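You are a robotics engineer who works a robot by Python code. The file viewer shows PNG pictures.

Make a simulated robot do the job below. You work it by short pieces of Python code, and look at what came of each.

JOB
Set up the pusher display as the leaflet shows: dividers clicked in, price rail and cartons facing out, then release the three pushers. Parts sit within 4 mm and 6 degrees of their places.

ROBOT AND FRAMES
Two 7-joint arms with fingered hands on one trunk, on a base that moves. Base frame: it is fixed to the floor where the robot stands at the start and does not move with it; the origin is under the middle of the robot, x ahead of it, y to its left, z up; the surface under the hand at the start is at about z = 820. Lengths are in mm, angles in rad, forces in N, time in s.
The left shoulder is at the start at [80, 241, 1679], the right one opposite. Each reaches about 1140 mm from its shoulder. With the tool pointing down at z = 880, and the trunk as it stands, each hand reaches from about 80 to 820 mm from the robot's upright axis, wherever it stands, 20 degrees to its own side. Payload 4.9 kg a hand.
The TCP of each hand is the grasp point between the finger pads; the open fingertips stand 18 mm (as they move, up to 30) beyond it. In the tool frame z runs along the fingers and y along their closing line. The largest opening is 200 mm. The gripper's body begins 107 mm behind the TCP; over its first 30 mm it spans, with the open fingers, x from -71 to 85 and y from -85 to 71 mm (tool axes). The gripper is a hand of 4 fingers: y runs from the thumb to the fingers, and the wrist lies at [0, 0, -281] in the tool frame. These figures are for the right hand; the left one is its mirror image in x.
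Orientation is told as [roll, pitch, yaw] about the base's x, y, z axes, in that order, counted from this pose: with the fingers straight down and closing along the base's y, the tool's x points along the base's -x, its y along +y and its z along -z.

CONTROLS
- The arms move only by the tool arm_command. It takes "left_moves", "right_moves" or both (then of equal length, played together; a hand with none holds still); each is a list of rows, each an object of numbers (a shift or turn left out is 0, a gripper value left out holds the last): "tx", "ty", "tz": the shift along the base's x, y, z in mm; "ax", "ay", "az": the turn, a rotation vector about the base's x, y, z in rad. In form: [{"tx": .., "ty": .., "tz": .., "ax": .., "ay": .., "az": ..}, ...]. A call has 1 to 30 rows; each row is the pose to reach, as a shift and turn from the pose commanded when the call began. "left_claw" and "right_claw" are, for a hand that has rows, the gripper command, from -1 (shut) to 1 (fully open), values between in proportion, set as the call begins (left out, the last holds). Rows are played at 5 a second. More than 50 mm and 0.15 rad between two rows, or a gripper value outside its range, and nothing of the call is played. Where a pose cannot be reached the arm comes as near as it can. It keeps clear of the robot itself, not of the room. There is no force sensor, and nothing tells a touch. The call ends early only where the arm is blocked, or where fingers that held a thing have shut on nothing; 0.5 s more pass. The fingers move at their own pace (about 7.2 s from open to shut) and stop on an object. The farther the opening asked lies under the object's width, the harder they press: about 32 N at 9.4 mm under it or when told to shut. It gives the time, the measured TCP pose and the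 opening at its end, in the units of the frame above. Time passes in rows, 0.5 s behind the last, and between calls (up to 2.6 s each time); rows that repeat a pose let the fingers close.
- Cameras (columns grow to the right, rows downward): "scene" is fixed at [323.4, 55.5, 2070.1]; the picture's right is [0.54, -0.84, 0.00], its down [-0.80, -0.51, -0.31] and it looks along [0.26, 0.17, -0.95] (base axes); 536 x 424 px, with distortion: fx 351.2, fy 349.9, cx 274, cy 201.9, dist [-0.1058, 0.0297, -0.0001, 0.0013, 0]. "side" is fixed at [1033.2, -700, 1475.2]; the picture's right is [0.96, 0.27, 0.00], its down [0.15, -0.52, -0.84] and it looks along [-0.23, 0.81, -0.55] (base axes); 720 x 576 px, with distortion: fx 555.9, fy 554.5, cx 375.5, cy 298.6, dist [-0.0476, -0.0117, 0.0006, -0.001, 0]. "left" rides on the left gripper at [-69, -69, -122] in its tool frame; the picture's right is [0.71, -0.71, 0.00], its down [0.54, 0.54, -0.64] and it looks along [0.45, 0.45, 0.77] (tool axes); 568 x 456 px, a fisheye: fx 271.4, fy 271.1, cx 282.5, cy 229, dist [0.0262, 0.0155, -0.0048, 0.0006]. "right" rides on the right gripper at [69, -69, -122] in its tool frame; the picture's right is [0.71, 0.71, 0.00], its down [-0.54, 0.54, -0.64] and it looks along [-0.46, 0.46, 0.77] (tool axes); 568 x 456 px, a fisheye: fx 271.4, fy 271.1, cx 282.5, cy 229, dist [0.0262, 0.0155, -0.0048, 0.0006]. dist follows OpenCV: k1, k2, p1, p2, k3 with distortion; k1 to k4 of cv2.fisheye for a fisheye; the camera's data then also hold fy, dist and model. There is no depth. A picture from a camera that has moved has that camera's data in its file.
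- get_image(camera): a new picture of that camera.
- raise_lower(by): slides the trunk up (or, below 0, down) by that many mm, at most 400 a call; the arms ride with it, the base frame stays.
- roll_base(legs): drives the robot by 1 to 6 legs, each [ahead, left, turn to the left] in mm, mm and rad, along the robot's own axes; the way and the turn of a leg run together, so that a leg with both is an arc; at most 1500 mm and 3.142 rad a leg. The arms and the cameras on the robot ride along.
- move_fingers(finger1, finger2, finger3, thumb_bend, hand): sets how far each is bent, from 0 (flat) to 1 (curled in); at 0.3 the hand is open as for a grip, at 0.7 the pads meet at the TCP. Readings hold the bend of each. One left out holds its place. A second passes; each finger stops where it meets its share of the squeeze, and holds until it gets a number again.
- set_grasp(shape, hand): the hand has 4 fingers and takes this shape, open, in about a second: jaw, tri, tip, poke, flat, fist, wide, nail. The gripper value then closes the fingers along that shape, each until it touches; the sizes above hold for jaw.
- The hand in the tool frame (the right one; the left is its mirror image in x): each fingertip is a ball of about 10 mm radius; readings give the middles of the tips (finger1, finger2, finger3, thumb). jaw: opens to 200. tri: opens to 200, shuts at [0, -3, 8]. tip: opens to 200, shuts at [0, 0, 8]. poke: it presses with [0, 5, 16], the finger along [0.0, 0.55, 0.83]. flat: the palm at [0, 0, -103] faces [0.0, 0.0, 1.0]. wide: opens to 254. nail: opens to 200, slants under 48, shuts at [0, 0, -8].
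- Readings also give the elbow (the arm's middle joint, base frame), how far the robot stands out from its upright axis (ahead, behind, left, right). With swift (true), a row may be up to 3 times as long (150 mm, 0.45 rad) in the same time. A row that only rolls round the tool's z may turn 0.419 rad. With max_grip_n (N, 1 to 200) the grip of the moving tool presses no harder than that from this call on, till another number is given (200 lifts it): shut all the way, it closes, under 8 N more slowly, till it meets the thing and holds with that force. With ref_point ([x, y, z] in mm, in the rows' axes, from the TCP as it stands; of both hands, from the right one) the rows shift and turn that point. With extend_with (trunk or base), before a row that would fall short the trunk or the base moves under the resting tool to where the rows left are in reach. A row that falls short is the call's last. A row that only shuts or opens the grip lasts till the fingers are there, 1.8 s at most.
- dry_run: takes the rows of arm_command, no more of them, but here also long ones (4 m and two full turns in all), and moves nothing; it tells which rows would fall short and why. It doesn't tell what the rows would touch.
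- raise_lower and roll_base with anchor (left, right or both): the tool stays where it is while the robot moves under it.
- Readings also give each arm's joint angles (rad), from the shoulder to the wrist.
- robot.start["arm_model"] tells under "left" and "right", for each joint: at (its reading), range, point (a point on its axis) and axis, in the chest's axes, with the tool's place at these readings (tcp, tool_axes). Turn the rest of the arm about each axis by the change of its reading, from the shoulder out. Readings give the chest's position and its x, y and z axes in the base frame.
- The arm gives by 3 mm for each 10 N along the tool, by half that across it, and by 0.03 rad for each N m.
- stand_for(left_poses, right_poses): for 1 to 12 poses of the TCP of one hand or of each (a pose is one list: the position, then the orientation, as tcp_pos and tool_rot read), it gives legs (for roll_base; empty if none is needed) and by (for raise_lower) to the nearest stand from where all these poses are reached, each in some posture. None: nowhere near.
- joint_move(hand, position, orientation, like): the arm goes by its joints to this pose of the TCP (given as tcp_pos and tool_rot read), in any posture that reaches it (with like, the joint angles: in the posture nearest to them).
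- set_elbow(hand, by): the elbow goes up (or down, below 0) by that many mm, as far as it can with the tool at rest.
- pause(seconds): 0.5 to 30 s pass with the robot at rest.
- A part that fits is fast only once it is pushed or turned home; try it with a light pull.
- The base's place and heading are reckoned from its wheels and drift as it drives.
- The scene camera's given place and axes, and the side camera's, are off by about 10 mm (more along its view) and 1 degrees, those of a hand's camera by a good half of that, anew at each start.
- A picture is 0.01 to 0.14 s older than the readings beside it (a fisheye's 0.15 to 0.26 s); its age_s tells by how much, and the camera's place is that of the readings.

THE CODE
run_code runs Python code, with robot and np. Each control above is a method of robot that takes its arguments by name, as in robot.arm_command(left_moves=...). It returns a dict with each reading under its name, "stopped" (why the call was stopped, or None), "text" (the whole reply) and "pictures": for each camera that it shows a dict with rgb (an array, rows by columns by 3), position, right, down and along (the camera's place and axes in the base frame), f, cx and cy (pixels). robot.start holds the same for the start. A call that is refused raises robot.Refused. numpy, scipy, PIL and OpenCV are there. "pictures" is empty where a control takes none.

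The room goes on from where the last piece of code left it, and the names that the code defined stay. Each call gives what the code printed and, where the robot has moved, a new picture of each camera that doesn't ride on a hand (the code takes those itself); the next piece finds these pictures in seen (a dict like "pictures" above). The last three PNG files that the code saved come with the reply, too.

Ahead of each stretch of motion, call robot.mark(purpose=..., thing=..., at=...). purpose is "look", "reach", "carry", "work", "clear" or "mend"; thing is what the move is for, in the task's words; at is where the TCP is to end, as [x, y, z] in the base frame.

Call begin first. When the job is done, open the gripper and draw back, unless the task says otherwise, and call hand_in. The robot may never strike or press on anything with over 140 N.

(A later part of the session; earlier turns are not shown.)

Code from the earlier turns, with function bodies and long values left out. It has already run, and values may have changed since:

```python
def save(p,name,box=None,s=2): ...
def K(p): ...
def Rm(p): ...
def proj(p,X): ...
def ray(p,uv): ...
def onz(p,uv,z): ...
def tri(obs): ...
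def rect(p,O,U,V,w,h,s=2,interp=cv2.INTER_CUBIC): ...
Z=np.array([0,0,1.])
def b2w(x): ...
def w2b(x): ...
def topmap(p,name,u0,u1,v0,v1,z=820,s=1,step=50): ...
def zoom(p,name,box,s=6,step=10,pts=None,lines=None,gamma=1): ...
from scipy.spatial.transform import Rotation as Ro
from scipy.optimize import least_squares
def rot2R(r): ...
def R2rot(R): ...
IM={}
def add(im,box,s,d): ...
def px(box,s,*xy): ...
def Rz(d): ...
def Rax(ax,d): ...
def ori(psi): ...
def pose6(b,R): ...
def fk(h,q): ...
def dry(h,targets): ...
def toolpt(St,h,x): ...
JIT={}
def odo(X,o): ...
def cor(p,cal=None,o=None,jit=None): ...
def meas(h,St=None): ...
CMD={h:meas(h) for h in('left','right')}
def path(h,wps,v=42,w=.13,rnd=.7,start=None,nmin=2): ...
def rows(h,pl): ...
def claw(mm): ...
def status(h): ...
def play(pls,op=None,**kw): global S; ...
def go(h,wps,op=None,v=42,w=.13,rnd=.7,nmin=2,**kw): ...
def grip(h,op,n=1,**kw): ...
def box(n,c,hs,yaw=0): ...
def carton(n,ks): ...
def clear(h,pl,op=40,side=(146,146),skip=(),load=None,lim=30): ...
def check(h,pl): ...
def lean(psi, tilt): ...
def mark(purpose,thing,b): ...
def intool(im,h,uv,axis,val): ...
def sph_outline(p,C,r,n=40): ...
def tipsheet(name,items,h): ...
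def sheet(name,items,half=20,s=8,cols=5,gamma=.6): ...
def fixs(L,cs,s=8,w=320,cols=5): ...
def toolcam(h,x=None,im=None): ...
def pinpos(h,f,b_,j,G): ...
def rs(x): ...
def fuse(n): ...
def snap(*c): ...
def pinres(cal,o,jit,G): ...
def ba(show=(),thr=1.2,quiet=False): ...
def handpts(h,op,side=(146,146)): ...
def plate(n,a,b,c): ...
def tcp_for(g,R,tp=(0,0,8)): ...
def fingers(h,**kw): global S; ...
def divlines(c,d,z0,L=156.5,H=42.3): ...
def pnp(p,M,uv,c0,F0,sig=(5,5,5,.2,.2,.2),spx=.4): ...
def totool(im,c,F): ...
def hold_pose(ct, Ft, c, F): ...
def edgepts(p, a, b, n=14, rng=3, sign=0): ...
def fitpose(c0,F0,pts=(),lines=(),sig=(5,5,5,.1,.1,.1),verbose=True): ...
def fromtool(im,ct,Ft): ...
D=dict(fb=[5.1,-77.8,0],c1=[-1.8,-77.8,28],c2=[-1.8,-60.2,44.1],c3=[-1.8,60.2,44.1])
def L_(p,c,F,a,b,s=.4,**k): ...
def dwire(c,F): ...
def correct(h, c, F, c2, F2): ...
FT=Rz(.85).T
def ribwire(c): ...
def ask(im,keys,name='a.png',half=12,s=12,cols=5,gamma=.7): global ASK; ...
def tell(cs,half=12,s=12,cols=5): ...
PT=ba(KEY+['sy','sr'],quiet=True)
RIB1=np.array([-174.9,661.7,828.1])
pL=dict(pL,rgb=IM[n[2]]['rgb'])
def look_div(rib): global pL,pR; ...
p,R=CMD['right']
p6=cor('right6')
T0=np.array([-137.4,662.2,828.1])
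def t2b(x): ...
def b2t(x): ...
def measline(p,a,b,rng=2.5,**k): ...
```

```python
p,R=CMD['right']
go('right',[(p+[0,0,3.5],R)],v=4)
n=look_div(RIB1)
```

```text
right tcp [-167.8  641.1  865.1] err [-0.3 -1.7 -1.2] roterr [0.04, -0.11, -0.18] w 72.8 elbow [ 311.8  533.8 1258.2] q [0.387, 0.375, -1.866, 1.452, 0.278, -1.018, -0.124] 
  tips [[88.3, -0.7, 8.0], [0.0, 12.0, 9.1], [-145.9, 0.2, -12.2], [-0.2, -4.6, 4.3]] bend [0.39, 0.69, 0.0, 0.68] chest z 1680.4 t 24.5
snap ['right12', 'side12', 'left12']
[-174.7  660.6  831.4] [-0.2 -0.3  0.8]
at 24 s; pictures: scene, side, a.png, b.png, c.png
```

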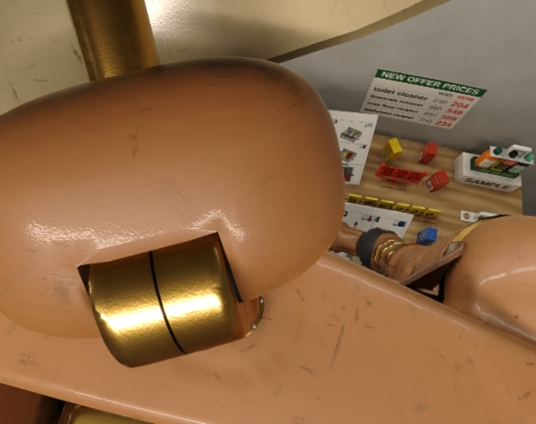

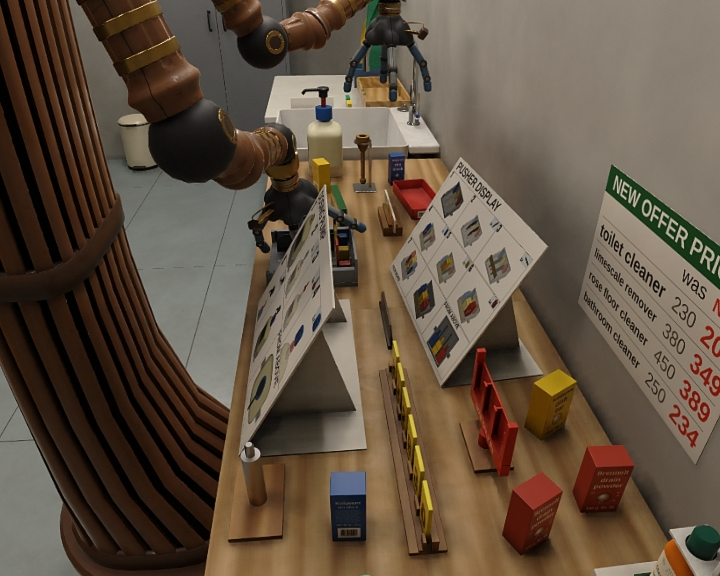

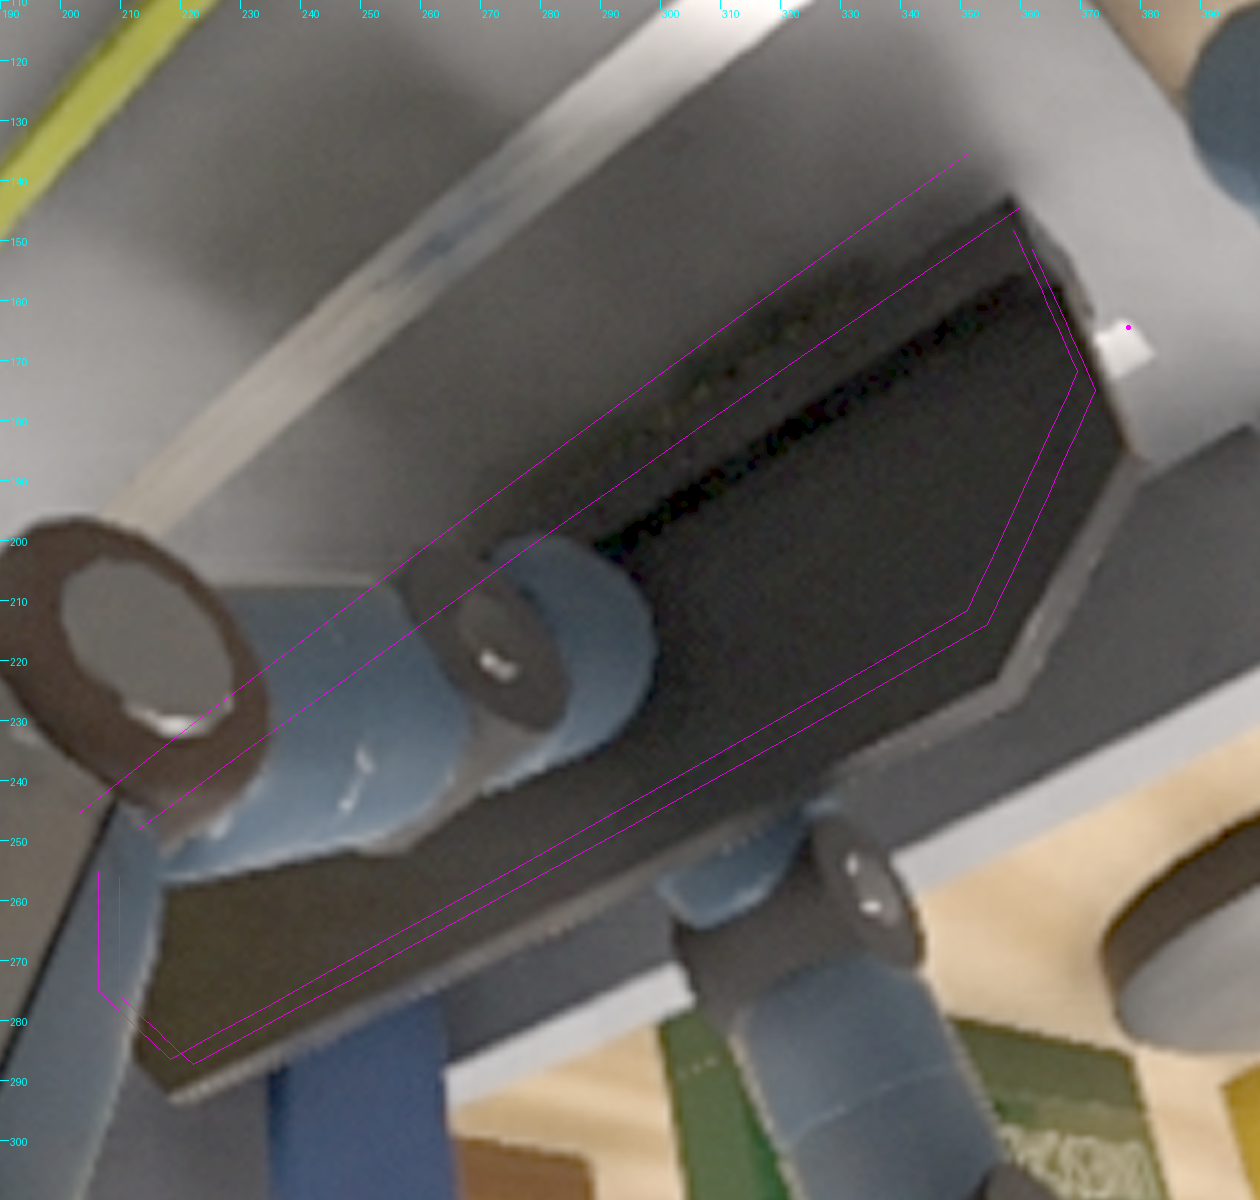

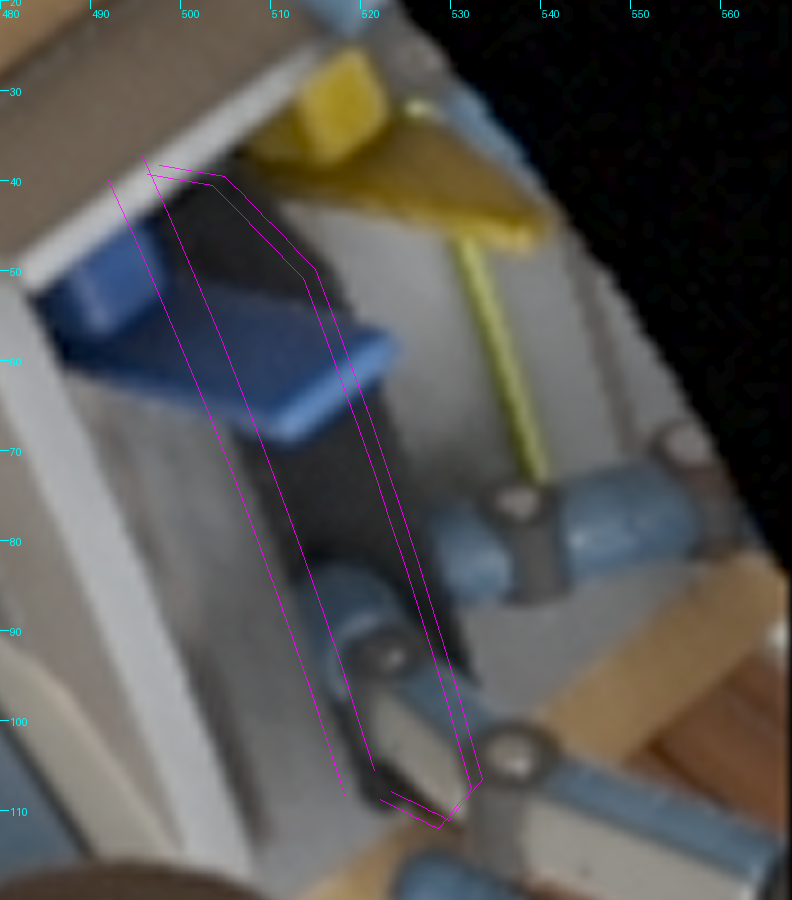

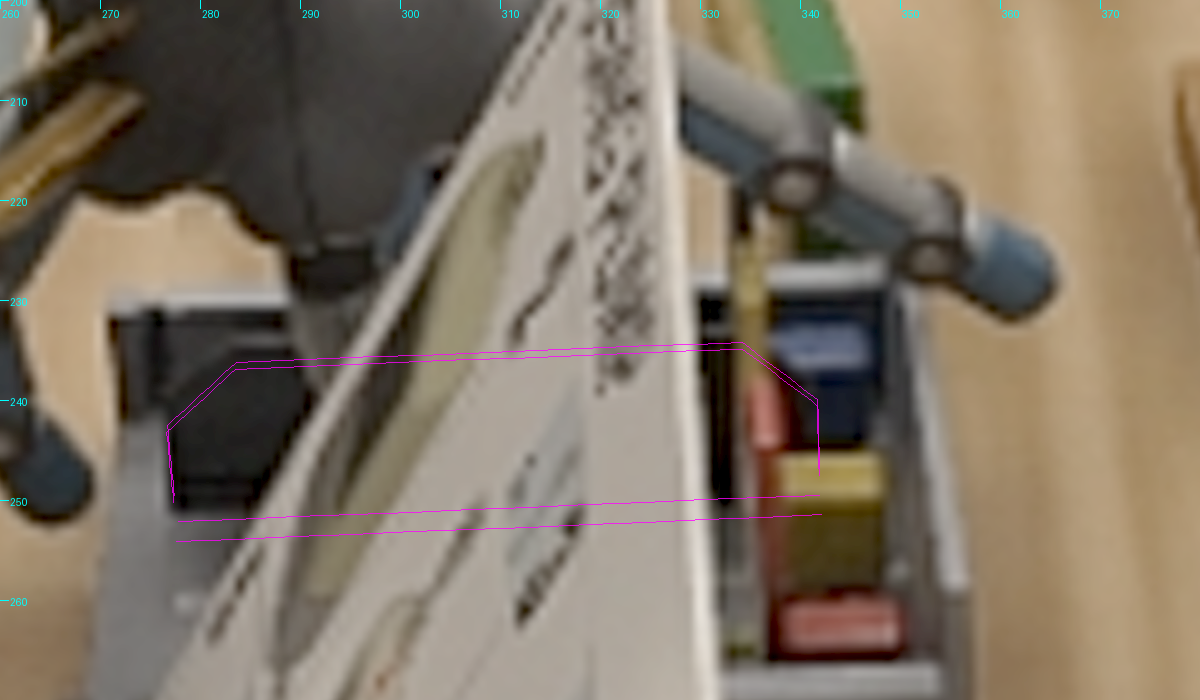

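```python
TL=[([-4,-74,.2],[-4,-52,.2]),([4,-74,.2],[4,-52,.2]),([-4,-15,.2],[-4,5,.2]),([4,-15,.2],[4,5,.2]),([67.4,-74,.2],[67.4,20,.2]),([75.4,-74,.2],[75.4,20,.2]),([-20,-96,0],[50,-96,0]),([-90,-96,0],[-70,-96,0]),([35.6,-55,5],[35.6,55,5]),([-2.5,-77.5,.2],[2.5,-77.5,.2]),([69,-77.5,.2],[74,-77.5,.2]),([-92.6,-75,32],[-92.6,-25,32]),([-70,-77.5,.2],[-66,-77.5,.2])]
def register(im,TLs,pts=(),rng=3,verbose=True):
    JIT[im]=JIT.get(im,np.zeros(6))*0; sig=np.array([1,1,1,.002,.002,.002])
    for r_ in(rng,1.3):
        p=cor(im); E=[(b2w(t2b(a)),b2w(t2b(b)),edgepts(p,t2b(a),t2b(b),n=max(3,int(np.linalg.norm(np.subtract(a,b))/6)),rng=r_)) for a,b in TLs]
        def parts(x):
            q=cor(im,jit={im:x*sig}); o=[(proj(q,X)[0]-uv)/.4 for X,uv in pts]
            for a,b,uv in E:
                nn=np.cross(a-q['position'],b-q['position']); nn/=np.linalg.norm(nn); o.append(ray(q,uv)@nn*q['f']/.35/np.sqrt(max(len(uv)/3,1)))
            return o
        s=least_squares(lambda x:np.concatenate(parts(x)+[x]),np.zeros(6),loss='soft_l1'); JIT[im]=s.x*sig
    if verbose: print('reg',im,w2b(JIT[im][:3]@IM[im]['Rn']),np.degrees(JIT[im][3:]).round(2).tolist(),np.array([np.linalg.norm(o) for o in parts(s.x)]))
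    return cor(im)
def fitdiv(p,c,F,segs,it=(4,1.5,1.2),sig=(3,3,3,.03,.05,.03)):
    c0,F0=c,F
    for r_ in it:
        ln=[L_(p,c,F,a,b,s=.3,n=n_,rng=r_,sign=sg) for a,b,n_,sg in segs]
        c,F=fitpose(c0,F0,(),ln,sig=sig,verbose=r_==it[-1])
    print('  tray',b2t(c),'rot',np.degrees(Ro.from_matrix((F@FT.T).T).as_rotvec())); return c,F
for im in('right7','right8','right9','right10','right11','right12'): register(im,[l for l in TL if not(im=='right7' and l[0][0]==69)])
it=[]
for im,fb,c1,c2,c3 in [('right7',(355.7,138.1),(378,179),(358.3,218.2),(221,291)),('right8',(357,140),(379.5,182),(359.5,223),(223,292.5)),('right10',(359.5,144.5),(383,188),(362,229),(224,299)),('right11',(357,141),(379,183),(358.5,224),(221,293)),('right12',(358.5,142.5),(380,186),(359,227),(220,294))]:
    it+=[(im,*q) for q in(fb,c1,c2,c3)]
sheet('a.png',it,10,14,4,.4)
```

```text
reg right7 [ 0.2  0.3 -0.1] [-0.0, 0.04, -0.05] [1.7 0.6 1.4 0.6 0.9 0.7 1.2 5.2 1.5 0.5 0.7 0.3]
reg right8 [ 0.7  0.5 -1. ] [-0.04, 0.06, -0.05] [3.4 0.4 1.3 0.8 0.9 0.7 0.8 2.9 1.7 1.1 0.5 1.2 0.9]
reg right9 [ 0.4 -0.  -0.4] [-0.0, 0.02, -0.03] [2.1 0.6 1.4 0.5 0.9 0.5 1.1 3.7 1.8 0.8 0.5 0.7 0.8]
reg right10 [ 0.2  1.2 -0.9] [-0.05, 0.06, -0.05] [2.8 0.5 1.  0.6 0.8 0.5 0.9 3.1 1.9 0.6 0.4 1.2 0.8]
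reg right11 [ 0.7  0.3 -1.4] [-0.04, 0.04, -0.04] [2.2 0.5 1.1 0.4 0.8 0.7 0.6 3.6 1.7 0.4 0.5 1.1 0.6]
reg right12 [ 0.7  0.8 -1.5] [-0.04, 0.08, -0.06] [1.9 0.3 1.  0.4 0.8 0.9 1.1 3.9 1.5 0.7 0.6 1.  0.7]
at 24 s; pictures: a.png
```

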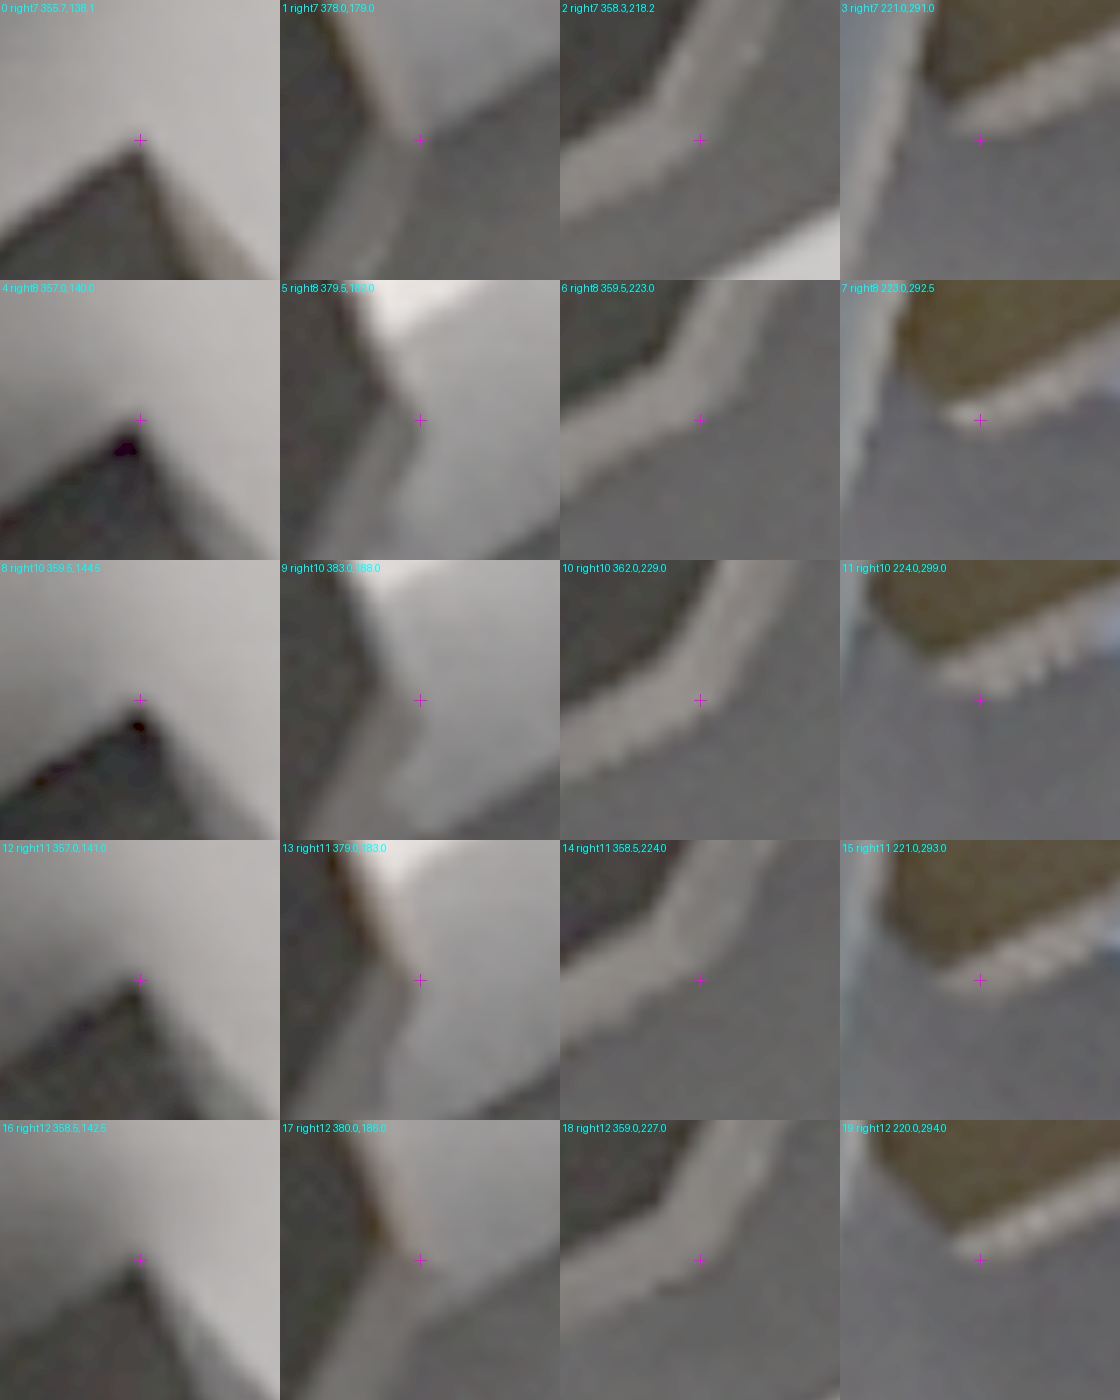

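```python
cs=[(140,139),(418,138),(700,143),(980,142),(137,419),(424,424),(708,421),(978,432),(143,698),(421,700),(707,702),(972,705),(139,978),(420,984),(697,980),(976,1003),(138,1259),(424,1268),(700,1259),(985,1265)]
q=fixs(it,cs,14,280,4)
for j in range(5):
    im=q[4*j][0]; p=cor(im); pts=[(p,D[k],np.array(q[4*j+i][1:]),s) for i,(k,s) in enumerate([('fb',.35),('c1',.8),('c2',.4),('c3',.5)])]
    c,F=fitpose(RIB1+Z*(13 if j==0 else 1),FT,pts,verbose=False); print(im,'tray',b2t(c),'rot',np.degrees(Ro.from_matrix((F@FT.T).T).as_rotvec()))
    pL_=dict(pL,rgb=IM[im.replace('right','left')]['rgb'])
    lnL=[L_(pL_,c,F,[1.8,10,44.1],[1.8,35,44.1],s=.3,n=8,rng=2)]+([L_(pL_,c,F,[-5.1,-40,0],[-5.1,10,0],s=.3,n=8,rng=2)] if j else [])
    c,F=fitpose(c,F,pts,lnL); print('   with left',b2t(c),'rot',np.degrees(Ro.from_matrix((F@FT.T).T).as_rotvec()))
    a=IM[im.replace('right','side')]['rgb'][244:260,279:282].astype(float).mean((1,2)); print('   side',a.round())
```

```text
right7 tray [-35.3  -0.2  14.1] rot [ 0.1  0.6 -0.6]
fit shift [-0.5  0.4 -1.1] rot [-0.1 -1.1 -0.3] sd [0.7 0.3 0.4 0.3 1.  0.6] res [0.9 1.  0.6 2.7 1.9]
   with left [-35.9   0.2  12.9] rot [-0.  -0.5 -0.9]
   side [ 8.  8.  2.  6.  6.  5. 44. 73. 66. 65. 63. 58. 57. 59. 56. 69.]
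right8 tray [-34.7  -0.8   2.7] rot [-0.6 -1.1  0.1]
fit shift [-2.2  1.1 -1.3] rot [ 0.6  0.6 -0.7] sd [0.6 0.4 0.3 0.3 0.9 0.5] res [4.  1.5 2.3 1.2 4.1 6. ]
   with left [-36.9   0.3   1.4] rot [ 0.  -0.4 -0.5]
   side [ 9.  8.  8.  6.  5.  8. 11.  5.  2.  3. 51. 56. 57. 58. 56. 72.]
right10 tray [-35.7  -1.1   2.6] rot [-0.2  0.9  0.6]
fit shift [-1.7  0.8 -1.1] rot [ 0.2  0.1 -0.3] sd [0.6 0.4 0.4 0.3 0.9 0.6] res [3.  1.6 1.1 2.1 3.6 5. ]
   with left [-37.4  -0.3   1.5] rot [-0.   1.   0.3]
   side [ 8.  8.  7.  6.  6.  8. 13.  6.  2.  3. 52. 56. 56. 58. 57. 73.]
right11 tray [-35.7  -1.4   3.6] rot [-0.7  1.7  0.4]
fit shift [-2.   1.1 -1.4] rot [ 0.4  0.4 -0.5] sd [0.6 0.4 0.3 0.3 0.8 0.5] res [4.1 1.3 1.6 1.8 1.1 5.7]
   with left [-37.7  -0.3   2.3] rot [-0.3  2.1 -0.1]
   side [ 8.  7.  6.  6.  6.  4.  2.  4.  1. 23. 51. 48. 51. 52. 51. 67.]
right12 tray [-34.8  -1.8   7. ] rot [-1.6  0.9  0.1]
fit shift [-2.2  1.1 -1.2] rot [ 0.3  0.6 -0.4] sd [0.6 0.4 0.3 0.3 0.8 0.6] res [4.4 1.5 1.2 2.1 1.1 4.8]
   with left [-37.   -0.8   5.8] rot [-1.2  1.4 -0.3]
   side [ 8.  7.  8.  8.  2.  7.  4. 14. 43. 45. 42. 45. 46. 49. 49. 62.]
at 24 s; pictures: none, as the robot has not moved
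```

```python
p,R=CMD['right']
R3=lean(.85,4); p3=tcp_for(RIB1+[0,0,21],R3)
mark('mend','first divider',p3)
go('right',[(p+[0,0,8],R),(p+[0,.8,9],R),(p+[0,.8,-6.5],R)],v=5,rnd=.2)
n=snap('right'); register(n[0],TL)
grip('right',22,n=2)
n=snap('right'); pR=register(n[0],TL)
zoom(pR,'a.png',(100,50,450,350),4,gamma=.5,lines=dwire(RIB1,FT))
clear('right',path('right',[(p3,R3)]),22,lim=20)
```

```text
right tcp [-168.5  643.3  859.6] err [-1.  -0.3 -0.2] roterr [0.04, -0.11, -0.18] w 72.8 elbow [ 311.9  537.4 1260.9] q [0.37, 0.38, -1.861, 1.431, 0.283, -1.0, -0.117] 
  tips [[88.3, -0.7, 8.0], [0.5, 13.3, 8.6], [-145.9, 0.2, -12.2], [-0.2, -4.6, 4.3]] bend [0.39, 0.69, 0.0, 0.68] chest z 1680.4 t 26.3
snap ['right13']
reg right13 [ 1.2 -0.2 -0.8] [-0.05, 0.07, -0.04] [2.9 0.6 1.2 0.9 1.1 0.7 1.  3.2 1.9 0.7 0.4 1.4 1. ]
right tcp [-168.7  642.3  858.9] err [-1.2 -1.3 -0.9] roterr [0.04, -0.11, -0.18] w 21.8 elbow [ 311.9  537.4 1260.9] q [0.368, 0.38, -1.859, 1.429, 0.283, -1.0, -0.117] 
  tips [[143.9, 0.2, -12.1], [-0.1, 21.3, 7.9], [-145.9, 0.2, -12.2], [0.2, -19.6, 7.4]] bend [0.0, 0.66, 0.0, 0.66] chest z 1680.4 t 27.8
snap ['right14']
reg right14 [ 1.2 -0.  -0.8] [-0.06, 0.08, -0.14] [2.6 0.2 3.6 3.2 1.1 0.8 0.8 3.8 1.3 0.6 0.7 1.  0.8]
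clear 4 {'bench': (19, 'thtip', 0), 'backwall': (6, 'f3b', 0), 'py': (11, 'f3a', 0), 'wallL': (10, 'f2b', 3)}
at 28 s; pictures: scene, side, a.png
```

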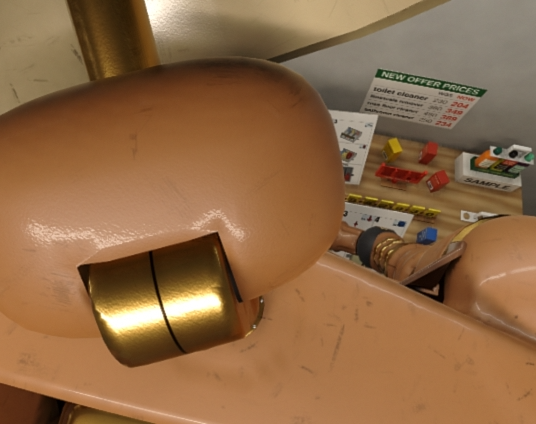

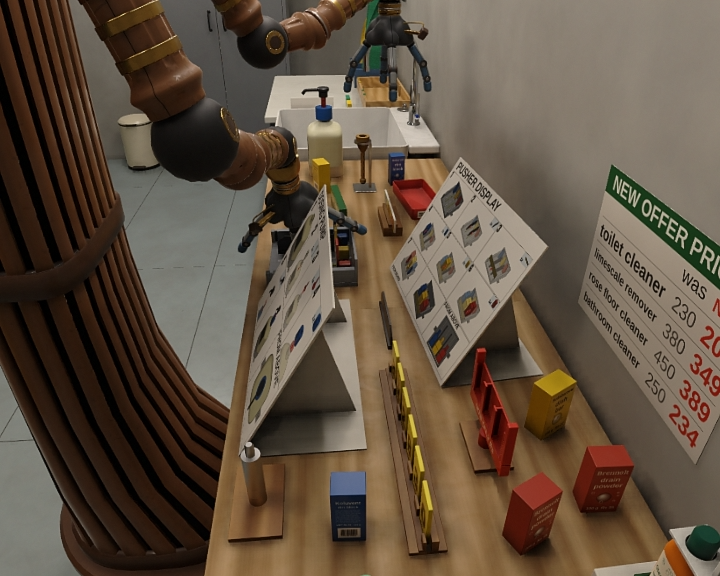

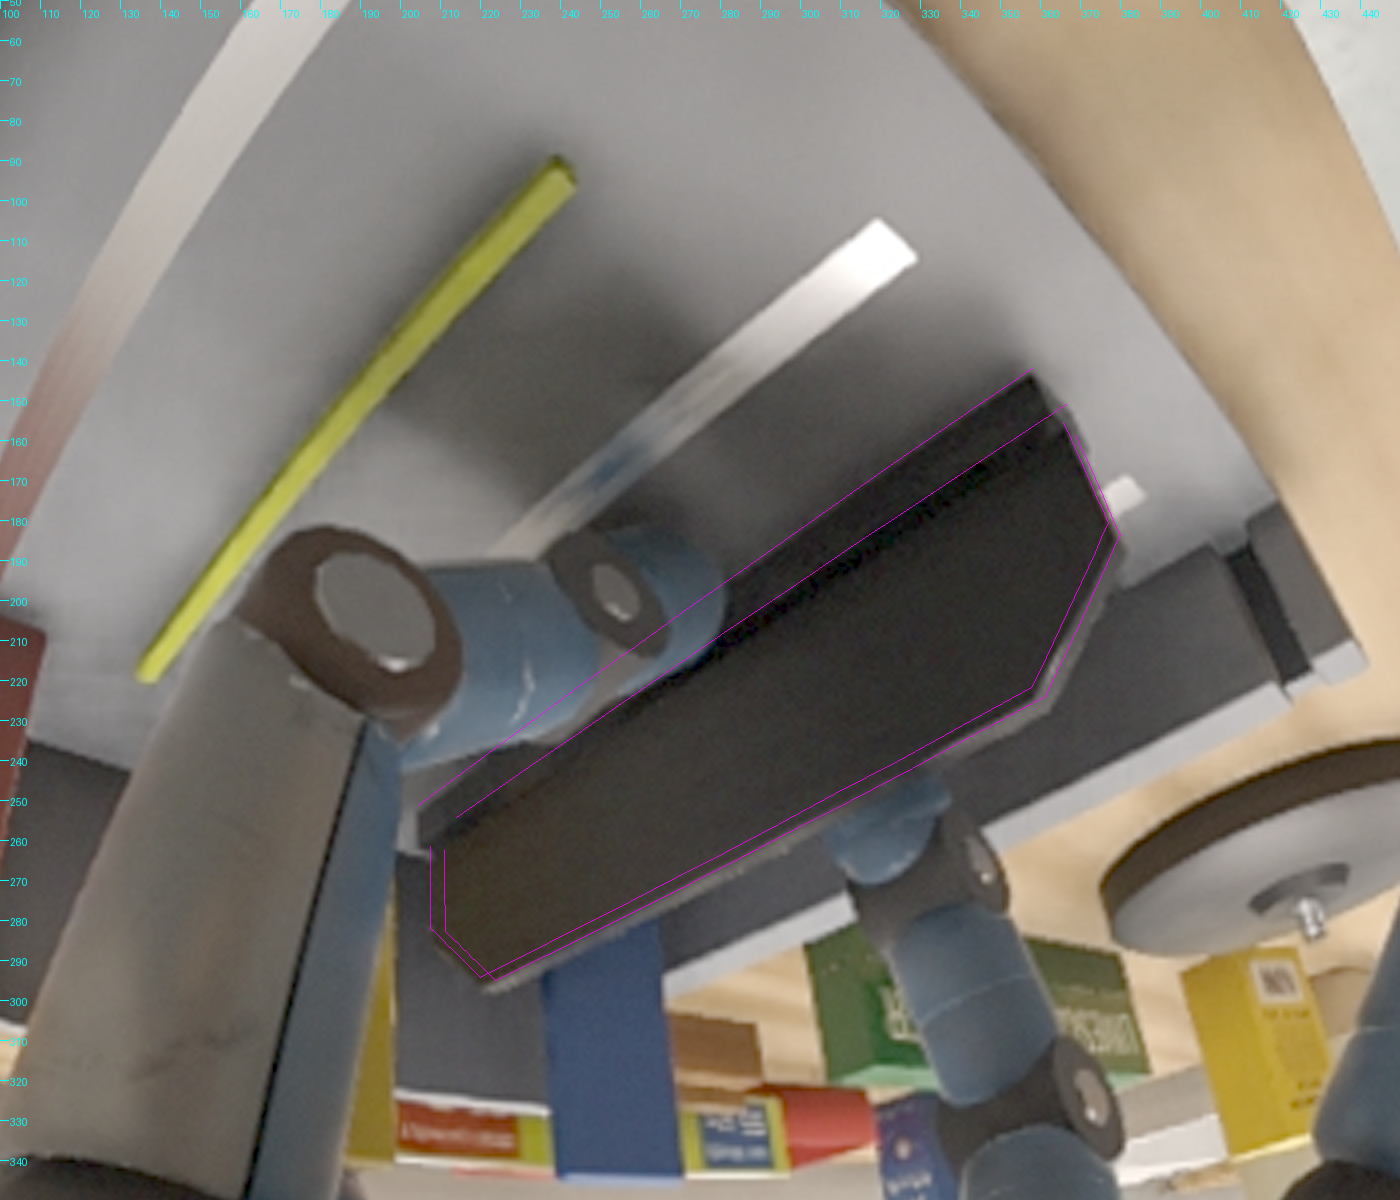

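```python
go('right',[(p3,R3)],v=8,w=.08)
n=snap('right','left','side')
TL2=[([-4,-74,.2],[-4,-30,.2]),([4,-74,.2],[4,-30,.2]),([67.4,-50,.2],[67.4,20,.2]),([75.4,-50,.2],[75.4,20,.2]),([-60,-96,0],[0,-96,0]),([35.6,-55,5],[35.6,55,5]),([-2.5,-77.5,.2],[2.5,-77.5,.2]),([-92.6,-75,32],[-92.6,-25,32]),([-70,-77.5,.2],[-66,-77.5,.2])]
pR=register(n[0],TL2)
zoom(pR,'a.png',(100,0,500,330),3.8,gamma=.5,lines=dwire(RIB1,FT))
it=[(im,*proj(cor(im),b2w(RIB1+np.array(m)@FT))[0]) for im in('right14',n[0]) for m in(D['fb'],D['c1'],D['c2'],D['c3'],[5.1,77.8,0])]
sheet('b.png',it,10,14,5,.4)
```

```text
right tcp [-175.3  660.7  856.2] err [-0.4 -0.4 -0.9] roterr [0.18, -0.11, 0.15] w 21.7 elbow [ 211.9  586.8 1286.7] q [-0.171, 0.508, -1.489, 1.196, 0.449, -1.276, -0.068] 
  tips [[145.9, -0.1, -12.8], [-0.1, 21.3, 7.9], [-145.9, 0.2, -12.2], [0.2, -19.6, 7.4]] bend [0.0, 0.66, 0.0, 0.66] chest z 1679.2 t 29.4
snap ['right15', 'left15', 'side15']
reg right15 [-0.1 -0.2 -0.8] [-0.01, 0.06, -0.0] [2.8 2.4 0.7 0.9 1.  0.7 0.3 0.3 1. ]
at 29 s; pictures: scene, side, a.png, b.png
```

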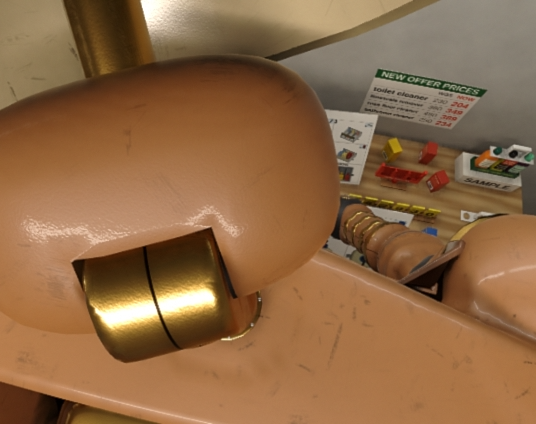

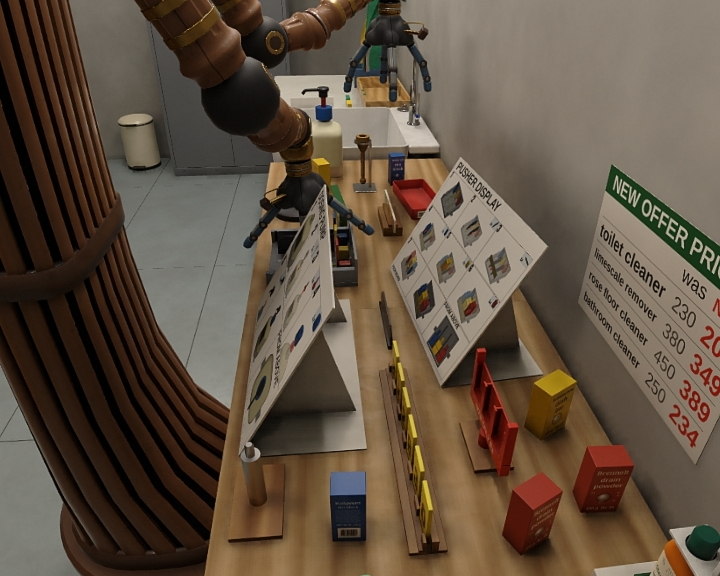

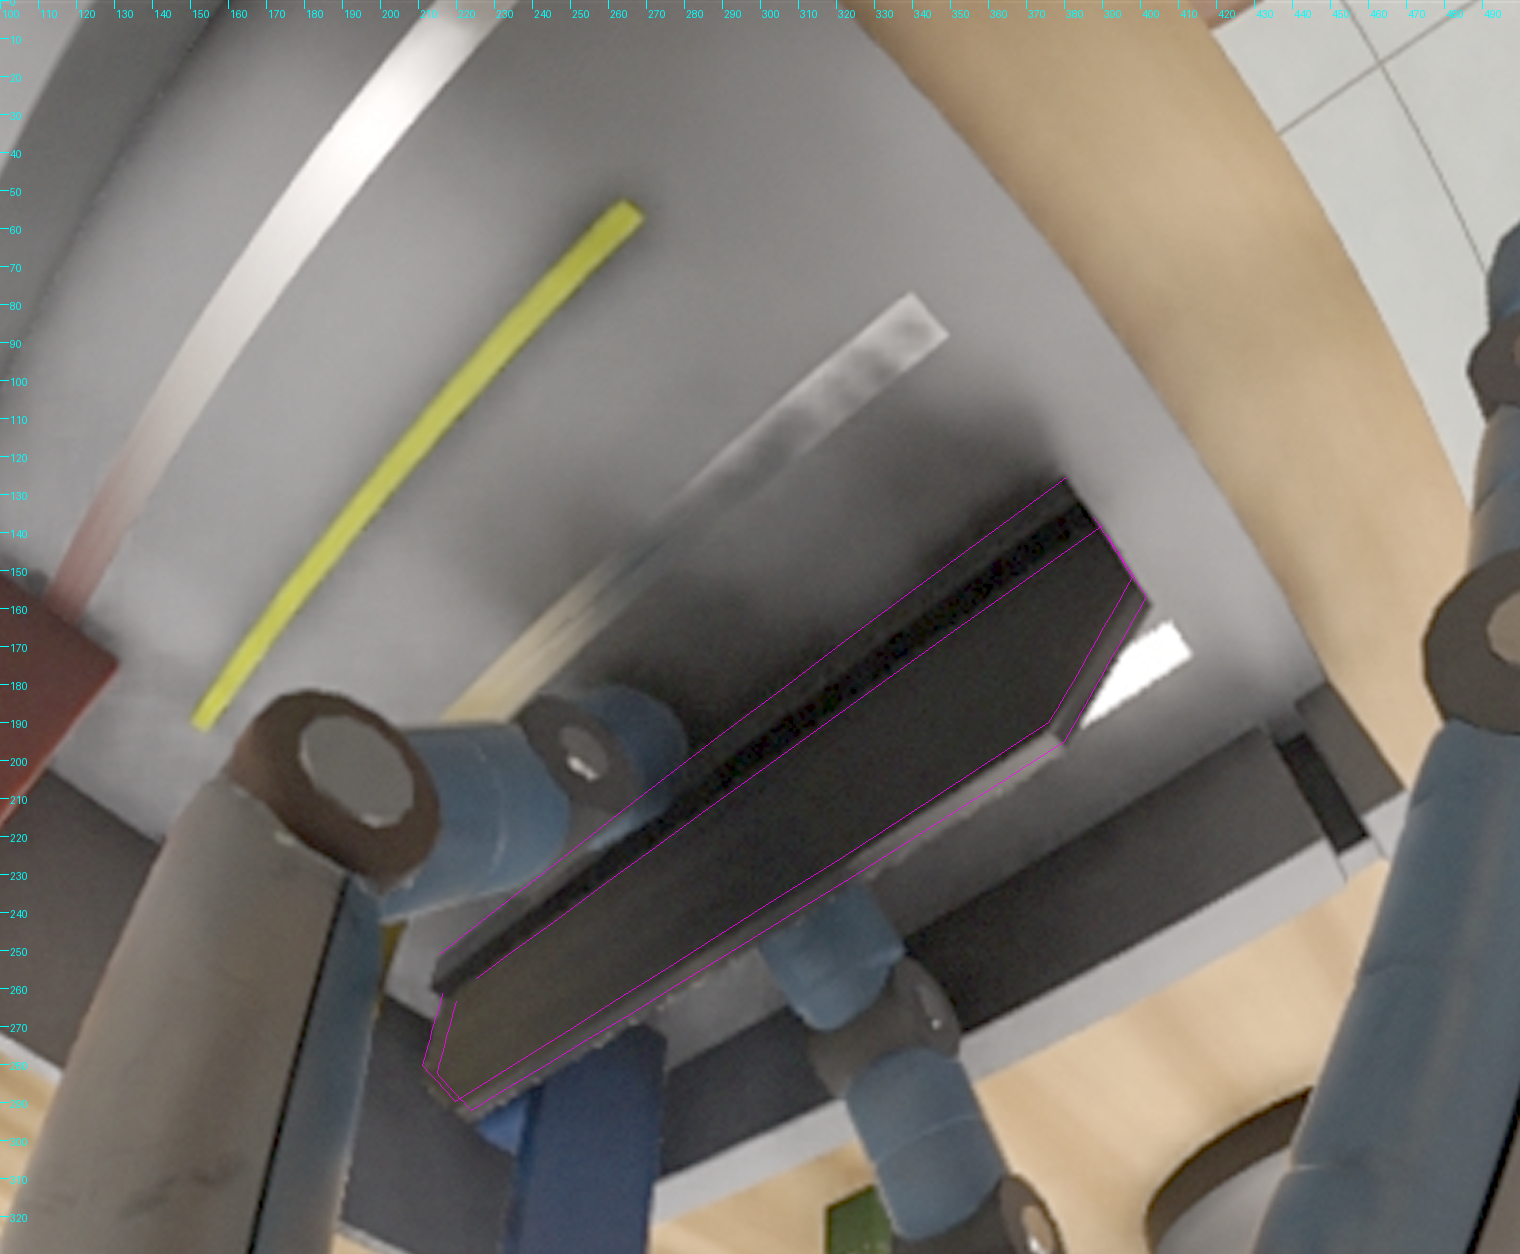

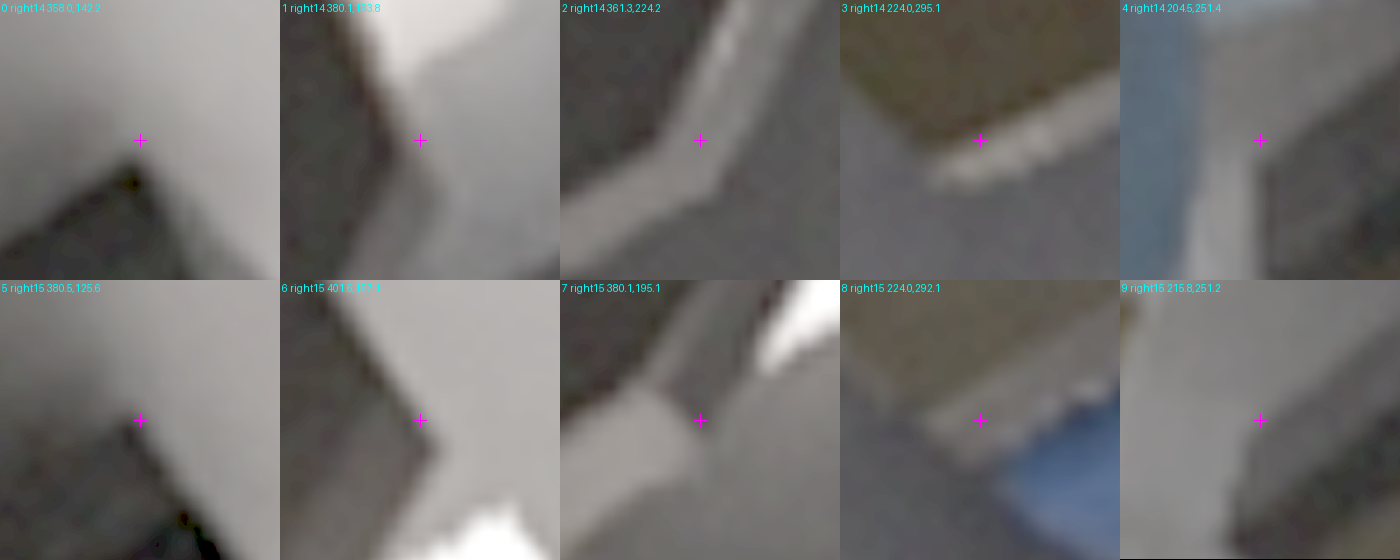

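```python
q=fixs(it,[(138,152),(446,187),(710,191),(966,194),(1259,157),(132,416),(444,448),(703,459),(968,471),(1248,436)],14,280,5)
for j,k in enumerate(['fb','c1','c2','c3','rb']):
    X,e=tri([(cor(q[j][0]),np.array(q[j][1:])),(cor(q[j+5][0]),np.array(q[j+5][1:]))]); print(k,b2t(w2b(X))+[37.5,0,0],e)
grip('right',0,n=1)
n=snap('right','left','side'); pR=register(n[0],TL2)
zoom(pR,'a.png',(100,0,500,330),3.8,gamma=.5,lines=dwire(RIB1,FT))
```

```text
fb [  6.2 -77.7   1.6] [array([-0.1,  0. ]), array([ 0.1, -0. ])]
c1 [ -1.6 -78.   30.6] [array([-0.,  0.]), array([ 0., -0.])]
c2 [ -1.5 -59.9  46.4] [array([-0.1,  0. ]), array([ 0.1, -0. ])]
c3 [-2.  61.4 46.7] [array([ 0.5, -0.2]), array([-0.6,  0.1])]
rb [ 5.3 77.9  1.3] [array([-0.2,  0.1]), array([ 0.2, -0.1])]
right tcp [-174.3  658.9  856.4] err [ 0.6 -2.2 -0.7] roterr [0.18, -0.11, 0.15] w 0.0 elbow [ 210.9  587.  1289.2] q [-0.169, 0.508, -1.489, 1.197, 0.449, -1.278, -0.07] 
  tips [[143.8, -0.1, -9.6], [-0.2, 11.2, 7.4], [-141.0, 0.0, -7.9], [0.3, -8.4, 9.0]] bend [0.0, 0.69, 0.0, 0.7] chest z 1678.3 t 30.9
snap ['right16', 'left16', 'side16']
reg right16 [-1.2  0.6 -0.3] [-0.05, 0.07, -0.01] [2.9 0.9 0.9 0.8 1.3 0.8 0.  0.2 1. ]
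at 31 s; pictures: scene, side, a.png
```

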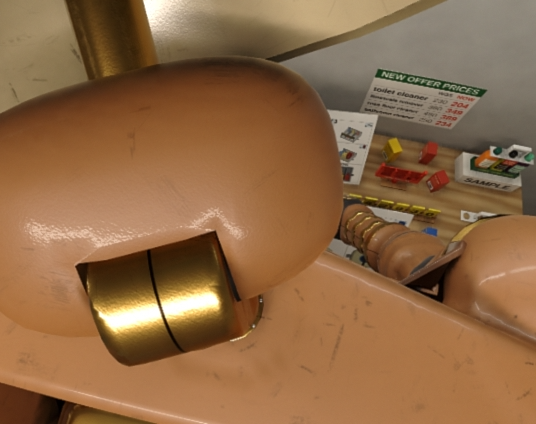

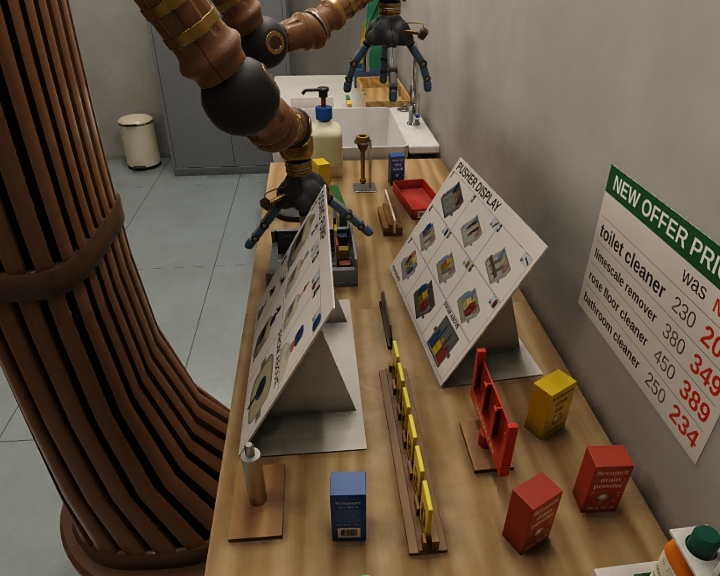

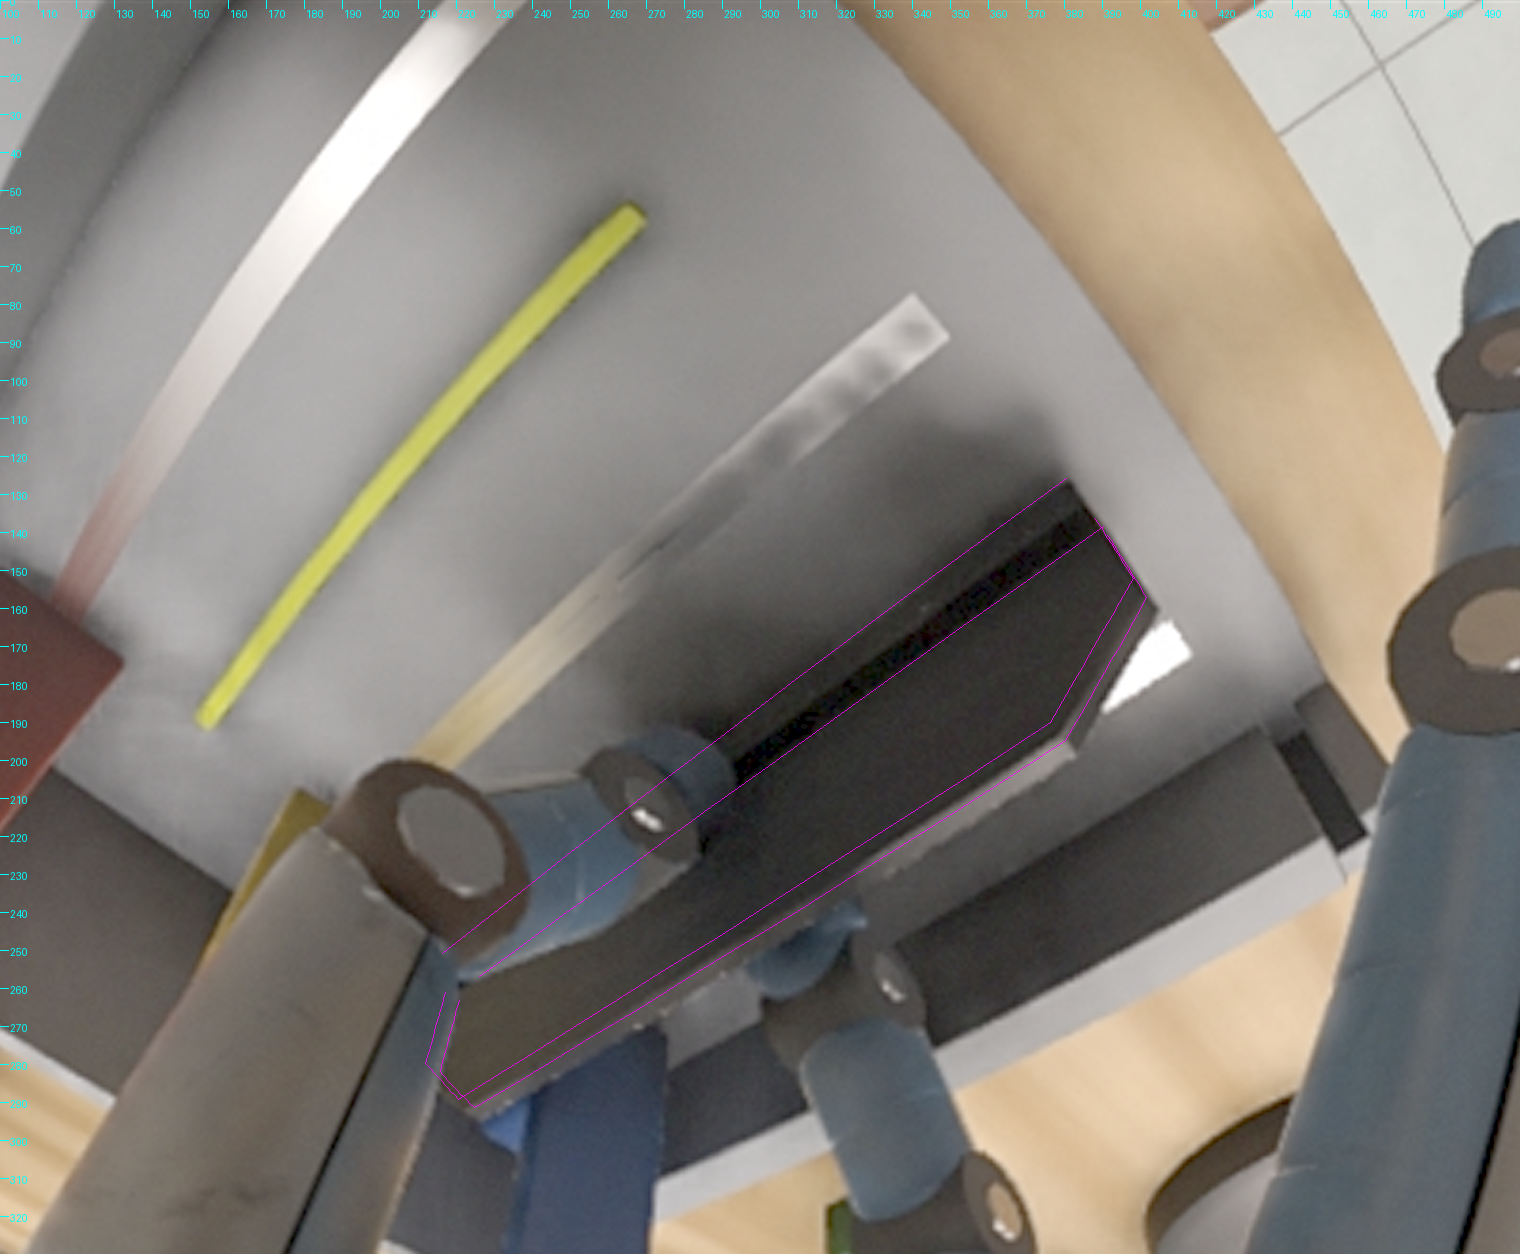

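```python
D=dict(fb=[5.7,-77.8,0],c1=[-1.8,-77.8,29],c2=[-1.8,-60.5,45],c3=[-1.8,60.5,45])
def dwire(c,F):
    o=[]
    for sx in(-1,1):
        q=[[1.8*sx,-77.8,9],[1.8*sx,-77.8,29],[1.8*sx,-60.5,45],[1.8*sx,60.5,45],[1.8*sx,77.8,29],[1.8*sx,77.8,9]]
        o+=list(zip(q[:-1],q[1:]))+[([5.7*sx,-77.8,0],[5.7*sx,77.8,0])]
    return [(b2w(c+np.array(a)@F),b2w(c+np.array(b)@F)) for a,b in o]
def sideprof(im): print(im,IM[im]['rgb'][248:258,279:282].astype(float).mean((1,2)).round())
p,R=CMD['right']
mark('work','first divider',p-Z*3)
go('right',[(p+[0.8,0,-12],R)],v=3.5)
n=snap('right','left','side'); pR=register(n[0],TL2)
zoom(pR,'a.png',(190,100,450,310),5.5,gamma=.5,lines=dwire(RIB1+Z*1.5,FT))
for im in('side15','side16',n[2]): sideprof(im)
zoom(IM[n[2]],'c.png',(260,200,380,270),10,gamma=.6)
```

```text
right tcp [-174.1  660.4  855.2] err [-0.  -0.8 10.1] roterr [0.3, -0.11, 0.15] w 0.0 elbow [ 208.7  588.3 1291.5] q [-0.182, 0.508, -1.48, 1.18, 0.452, -1.267, -0.073] 
  tips [[142.3, -0.1, -9.6], [-0.3, 10.1, 8.1], [-139.3, 0.4, -7.7], [0.3, -8.5, 8.5]] bend [0.0, 0.7, 0.0, 0.7] chest z 1680.0 t 32.1
snap ['right17', 'left17', 'side17']
reg right17 [-0.1  0.3 -1.3] [-0.01, 0.06, -0.01] [2.3 2.4 0.9 0.8 1.4 0.8 0.3 0.4 0.8]
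side15 [ 7.  6.  4.  4.  3.  4. 54. 50. 53. 55.]
side16 [ 8.  8.  7.  3.  2.  4. 53. 50. 54. 56.]
side17 [ 6.  8. 14.  6.  2.  1. 39. 49. 53. 55.]
at 32 s; pictures: scene, side, a.png, c.png
```

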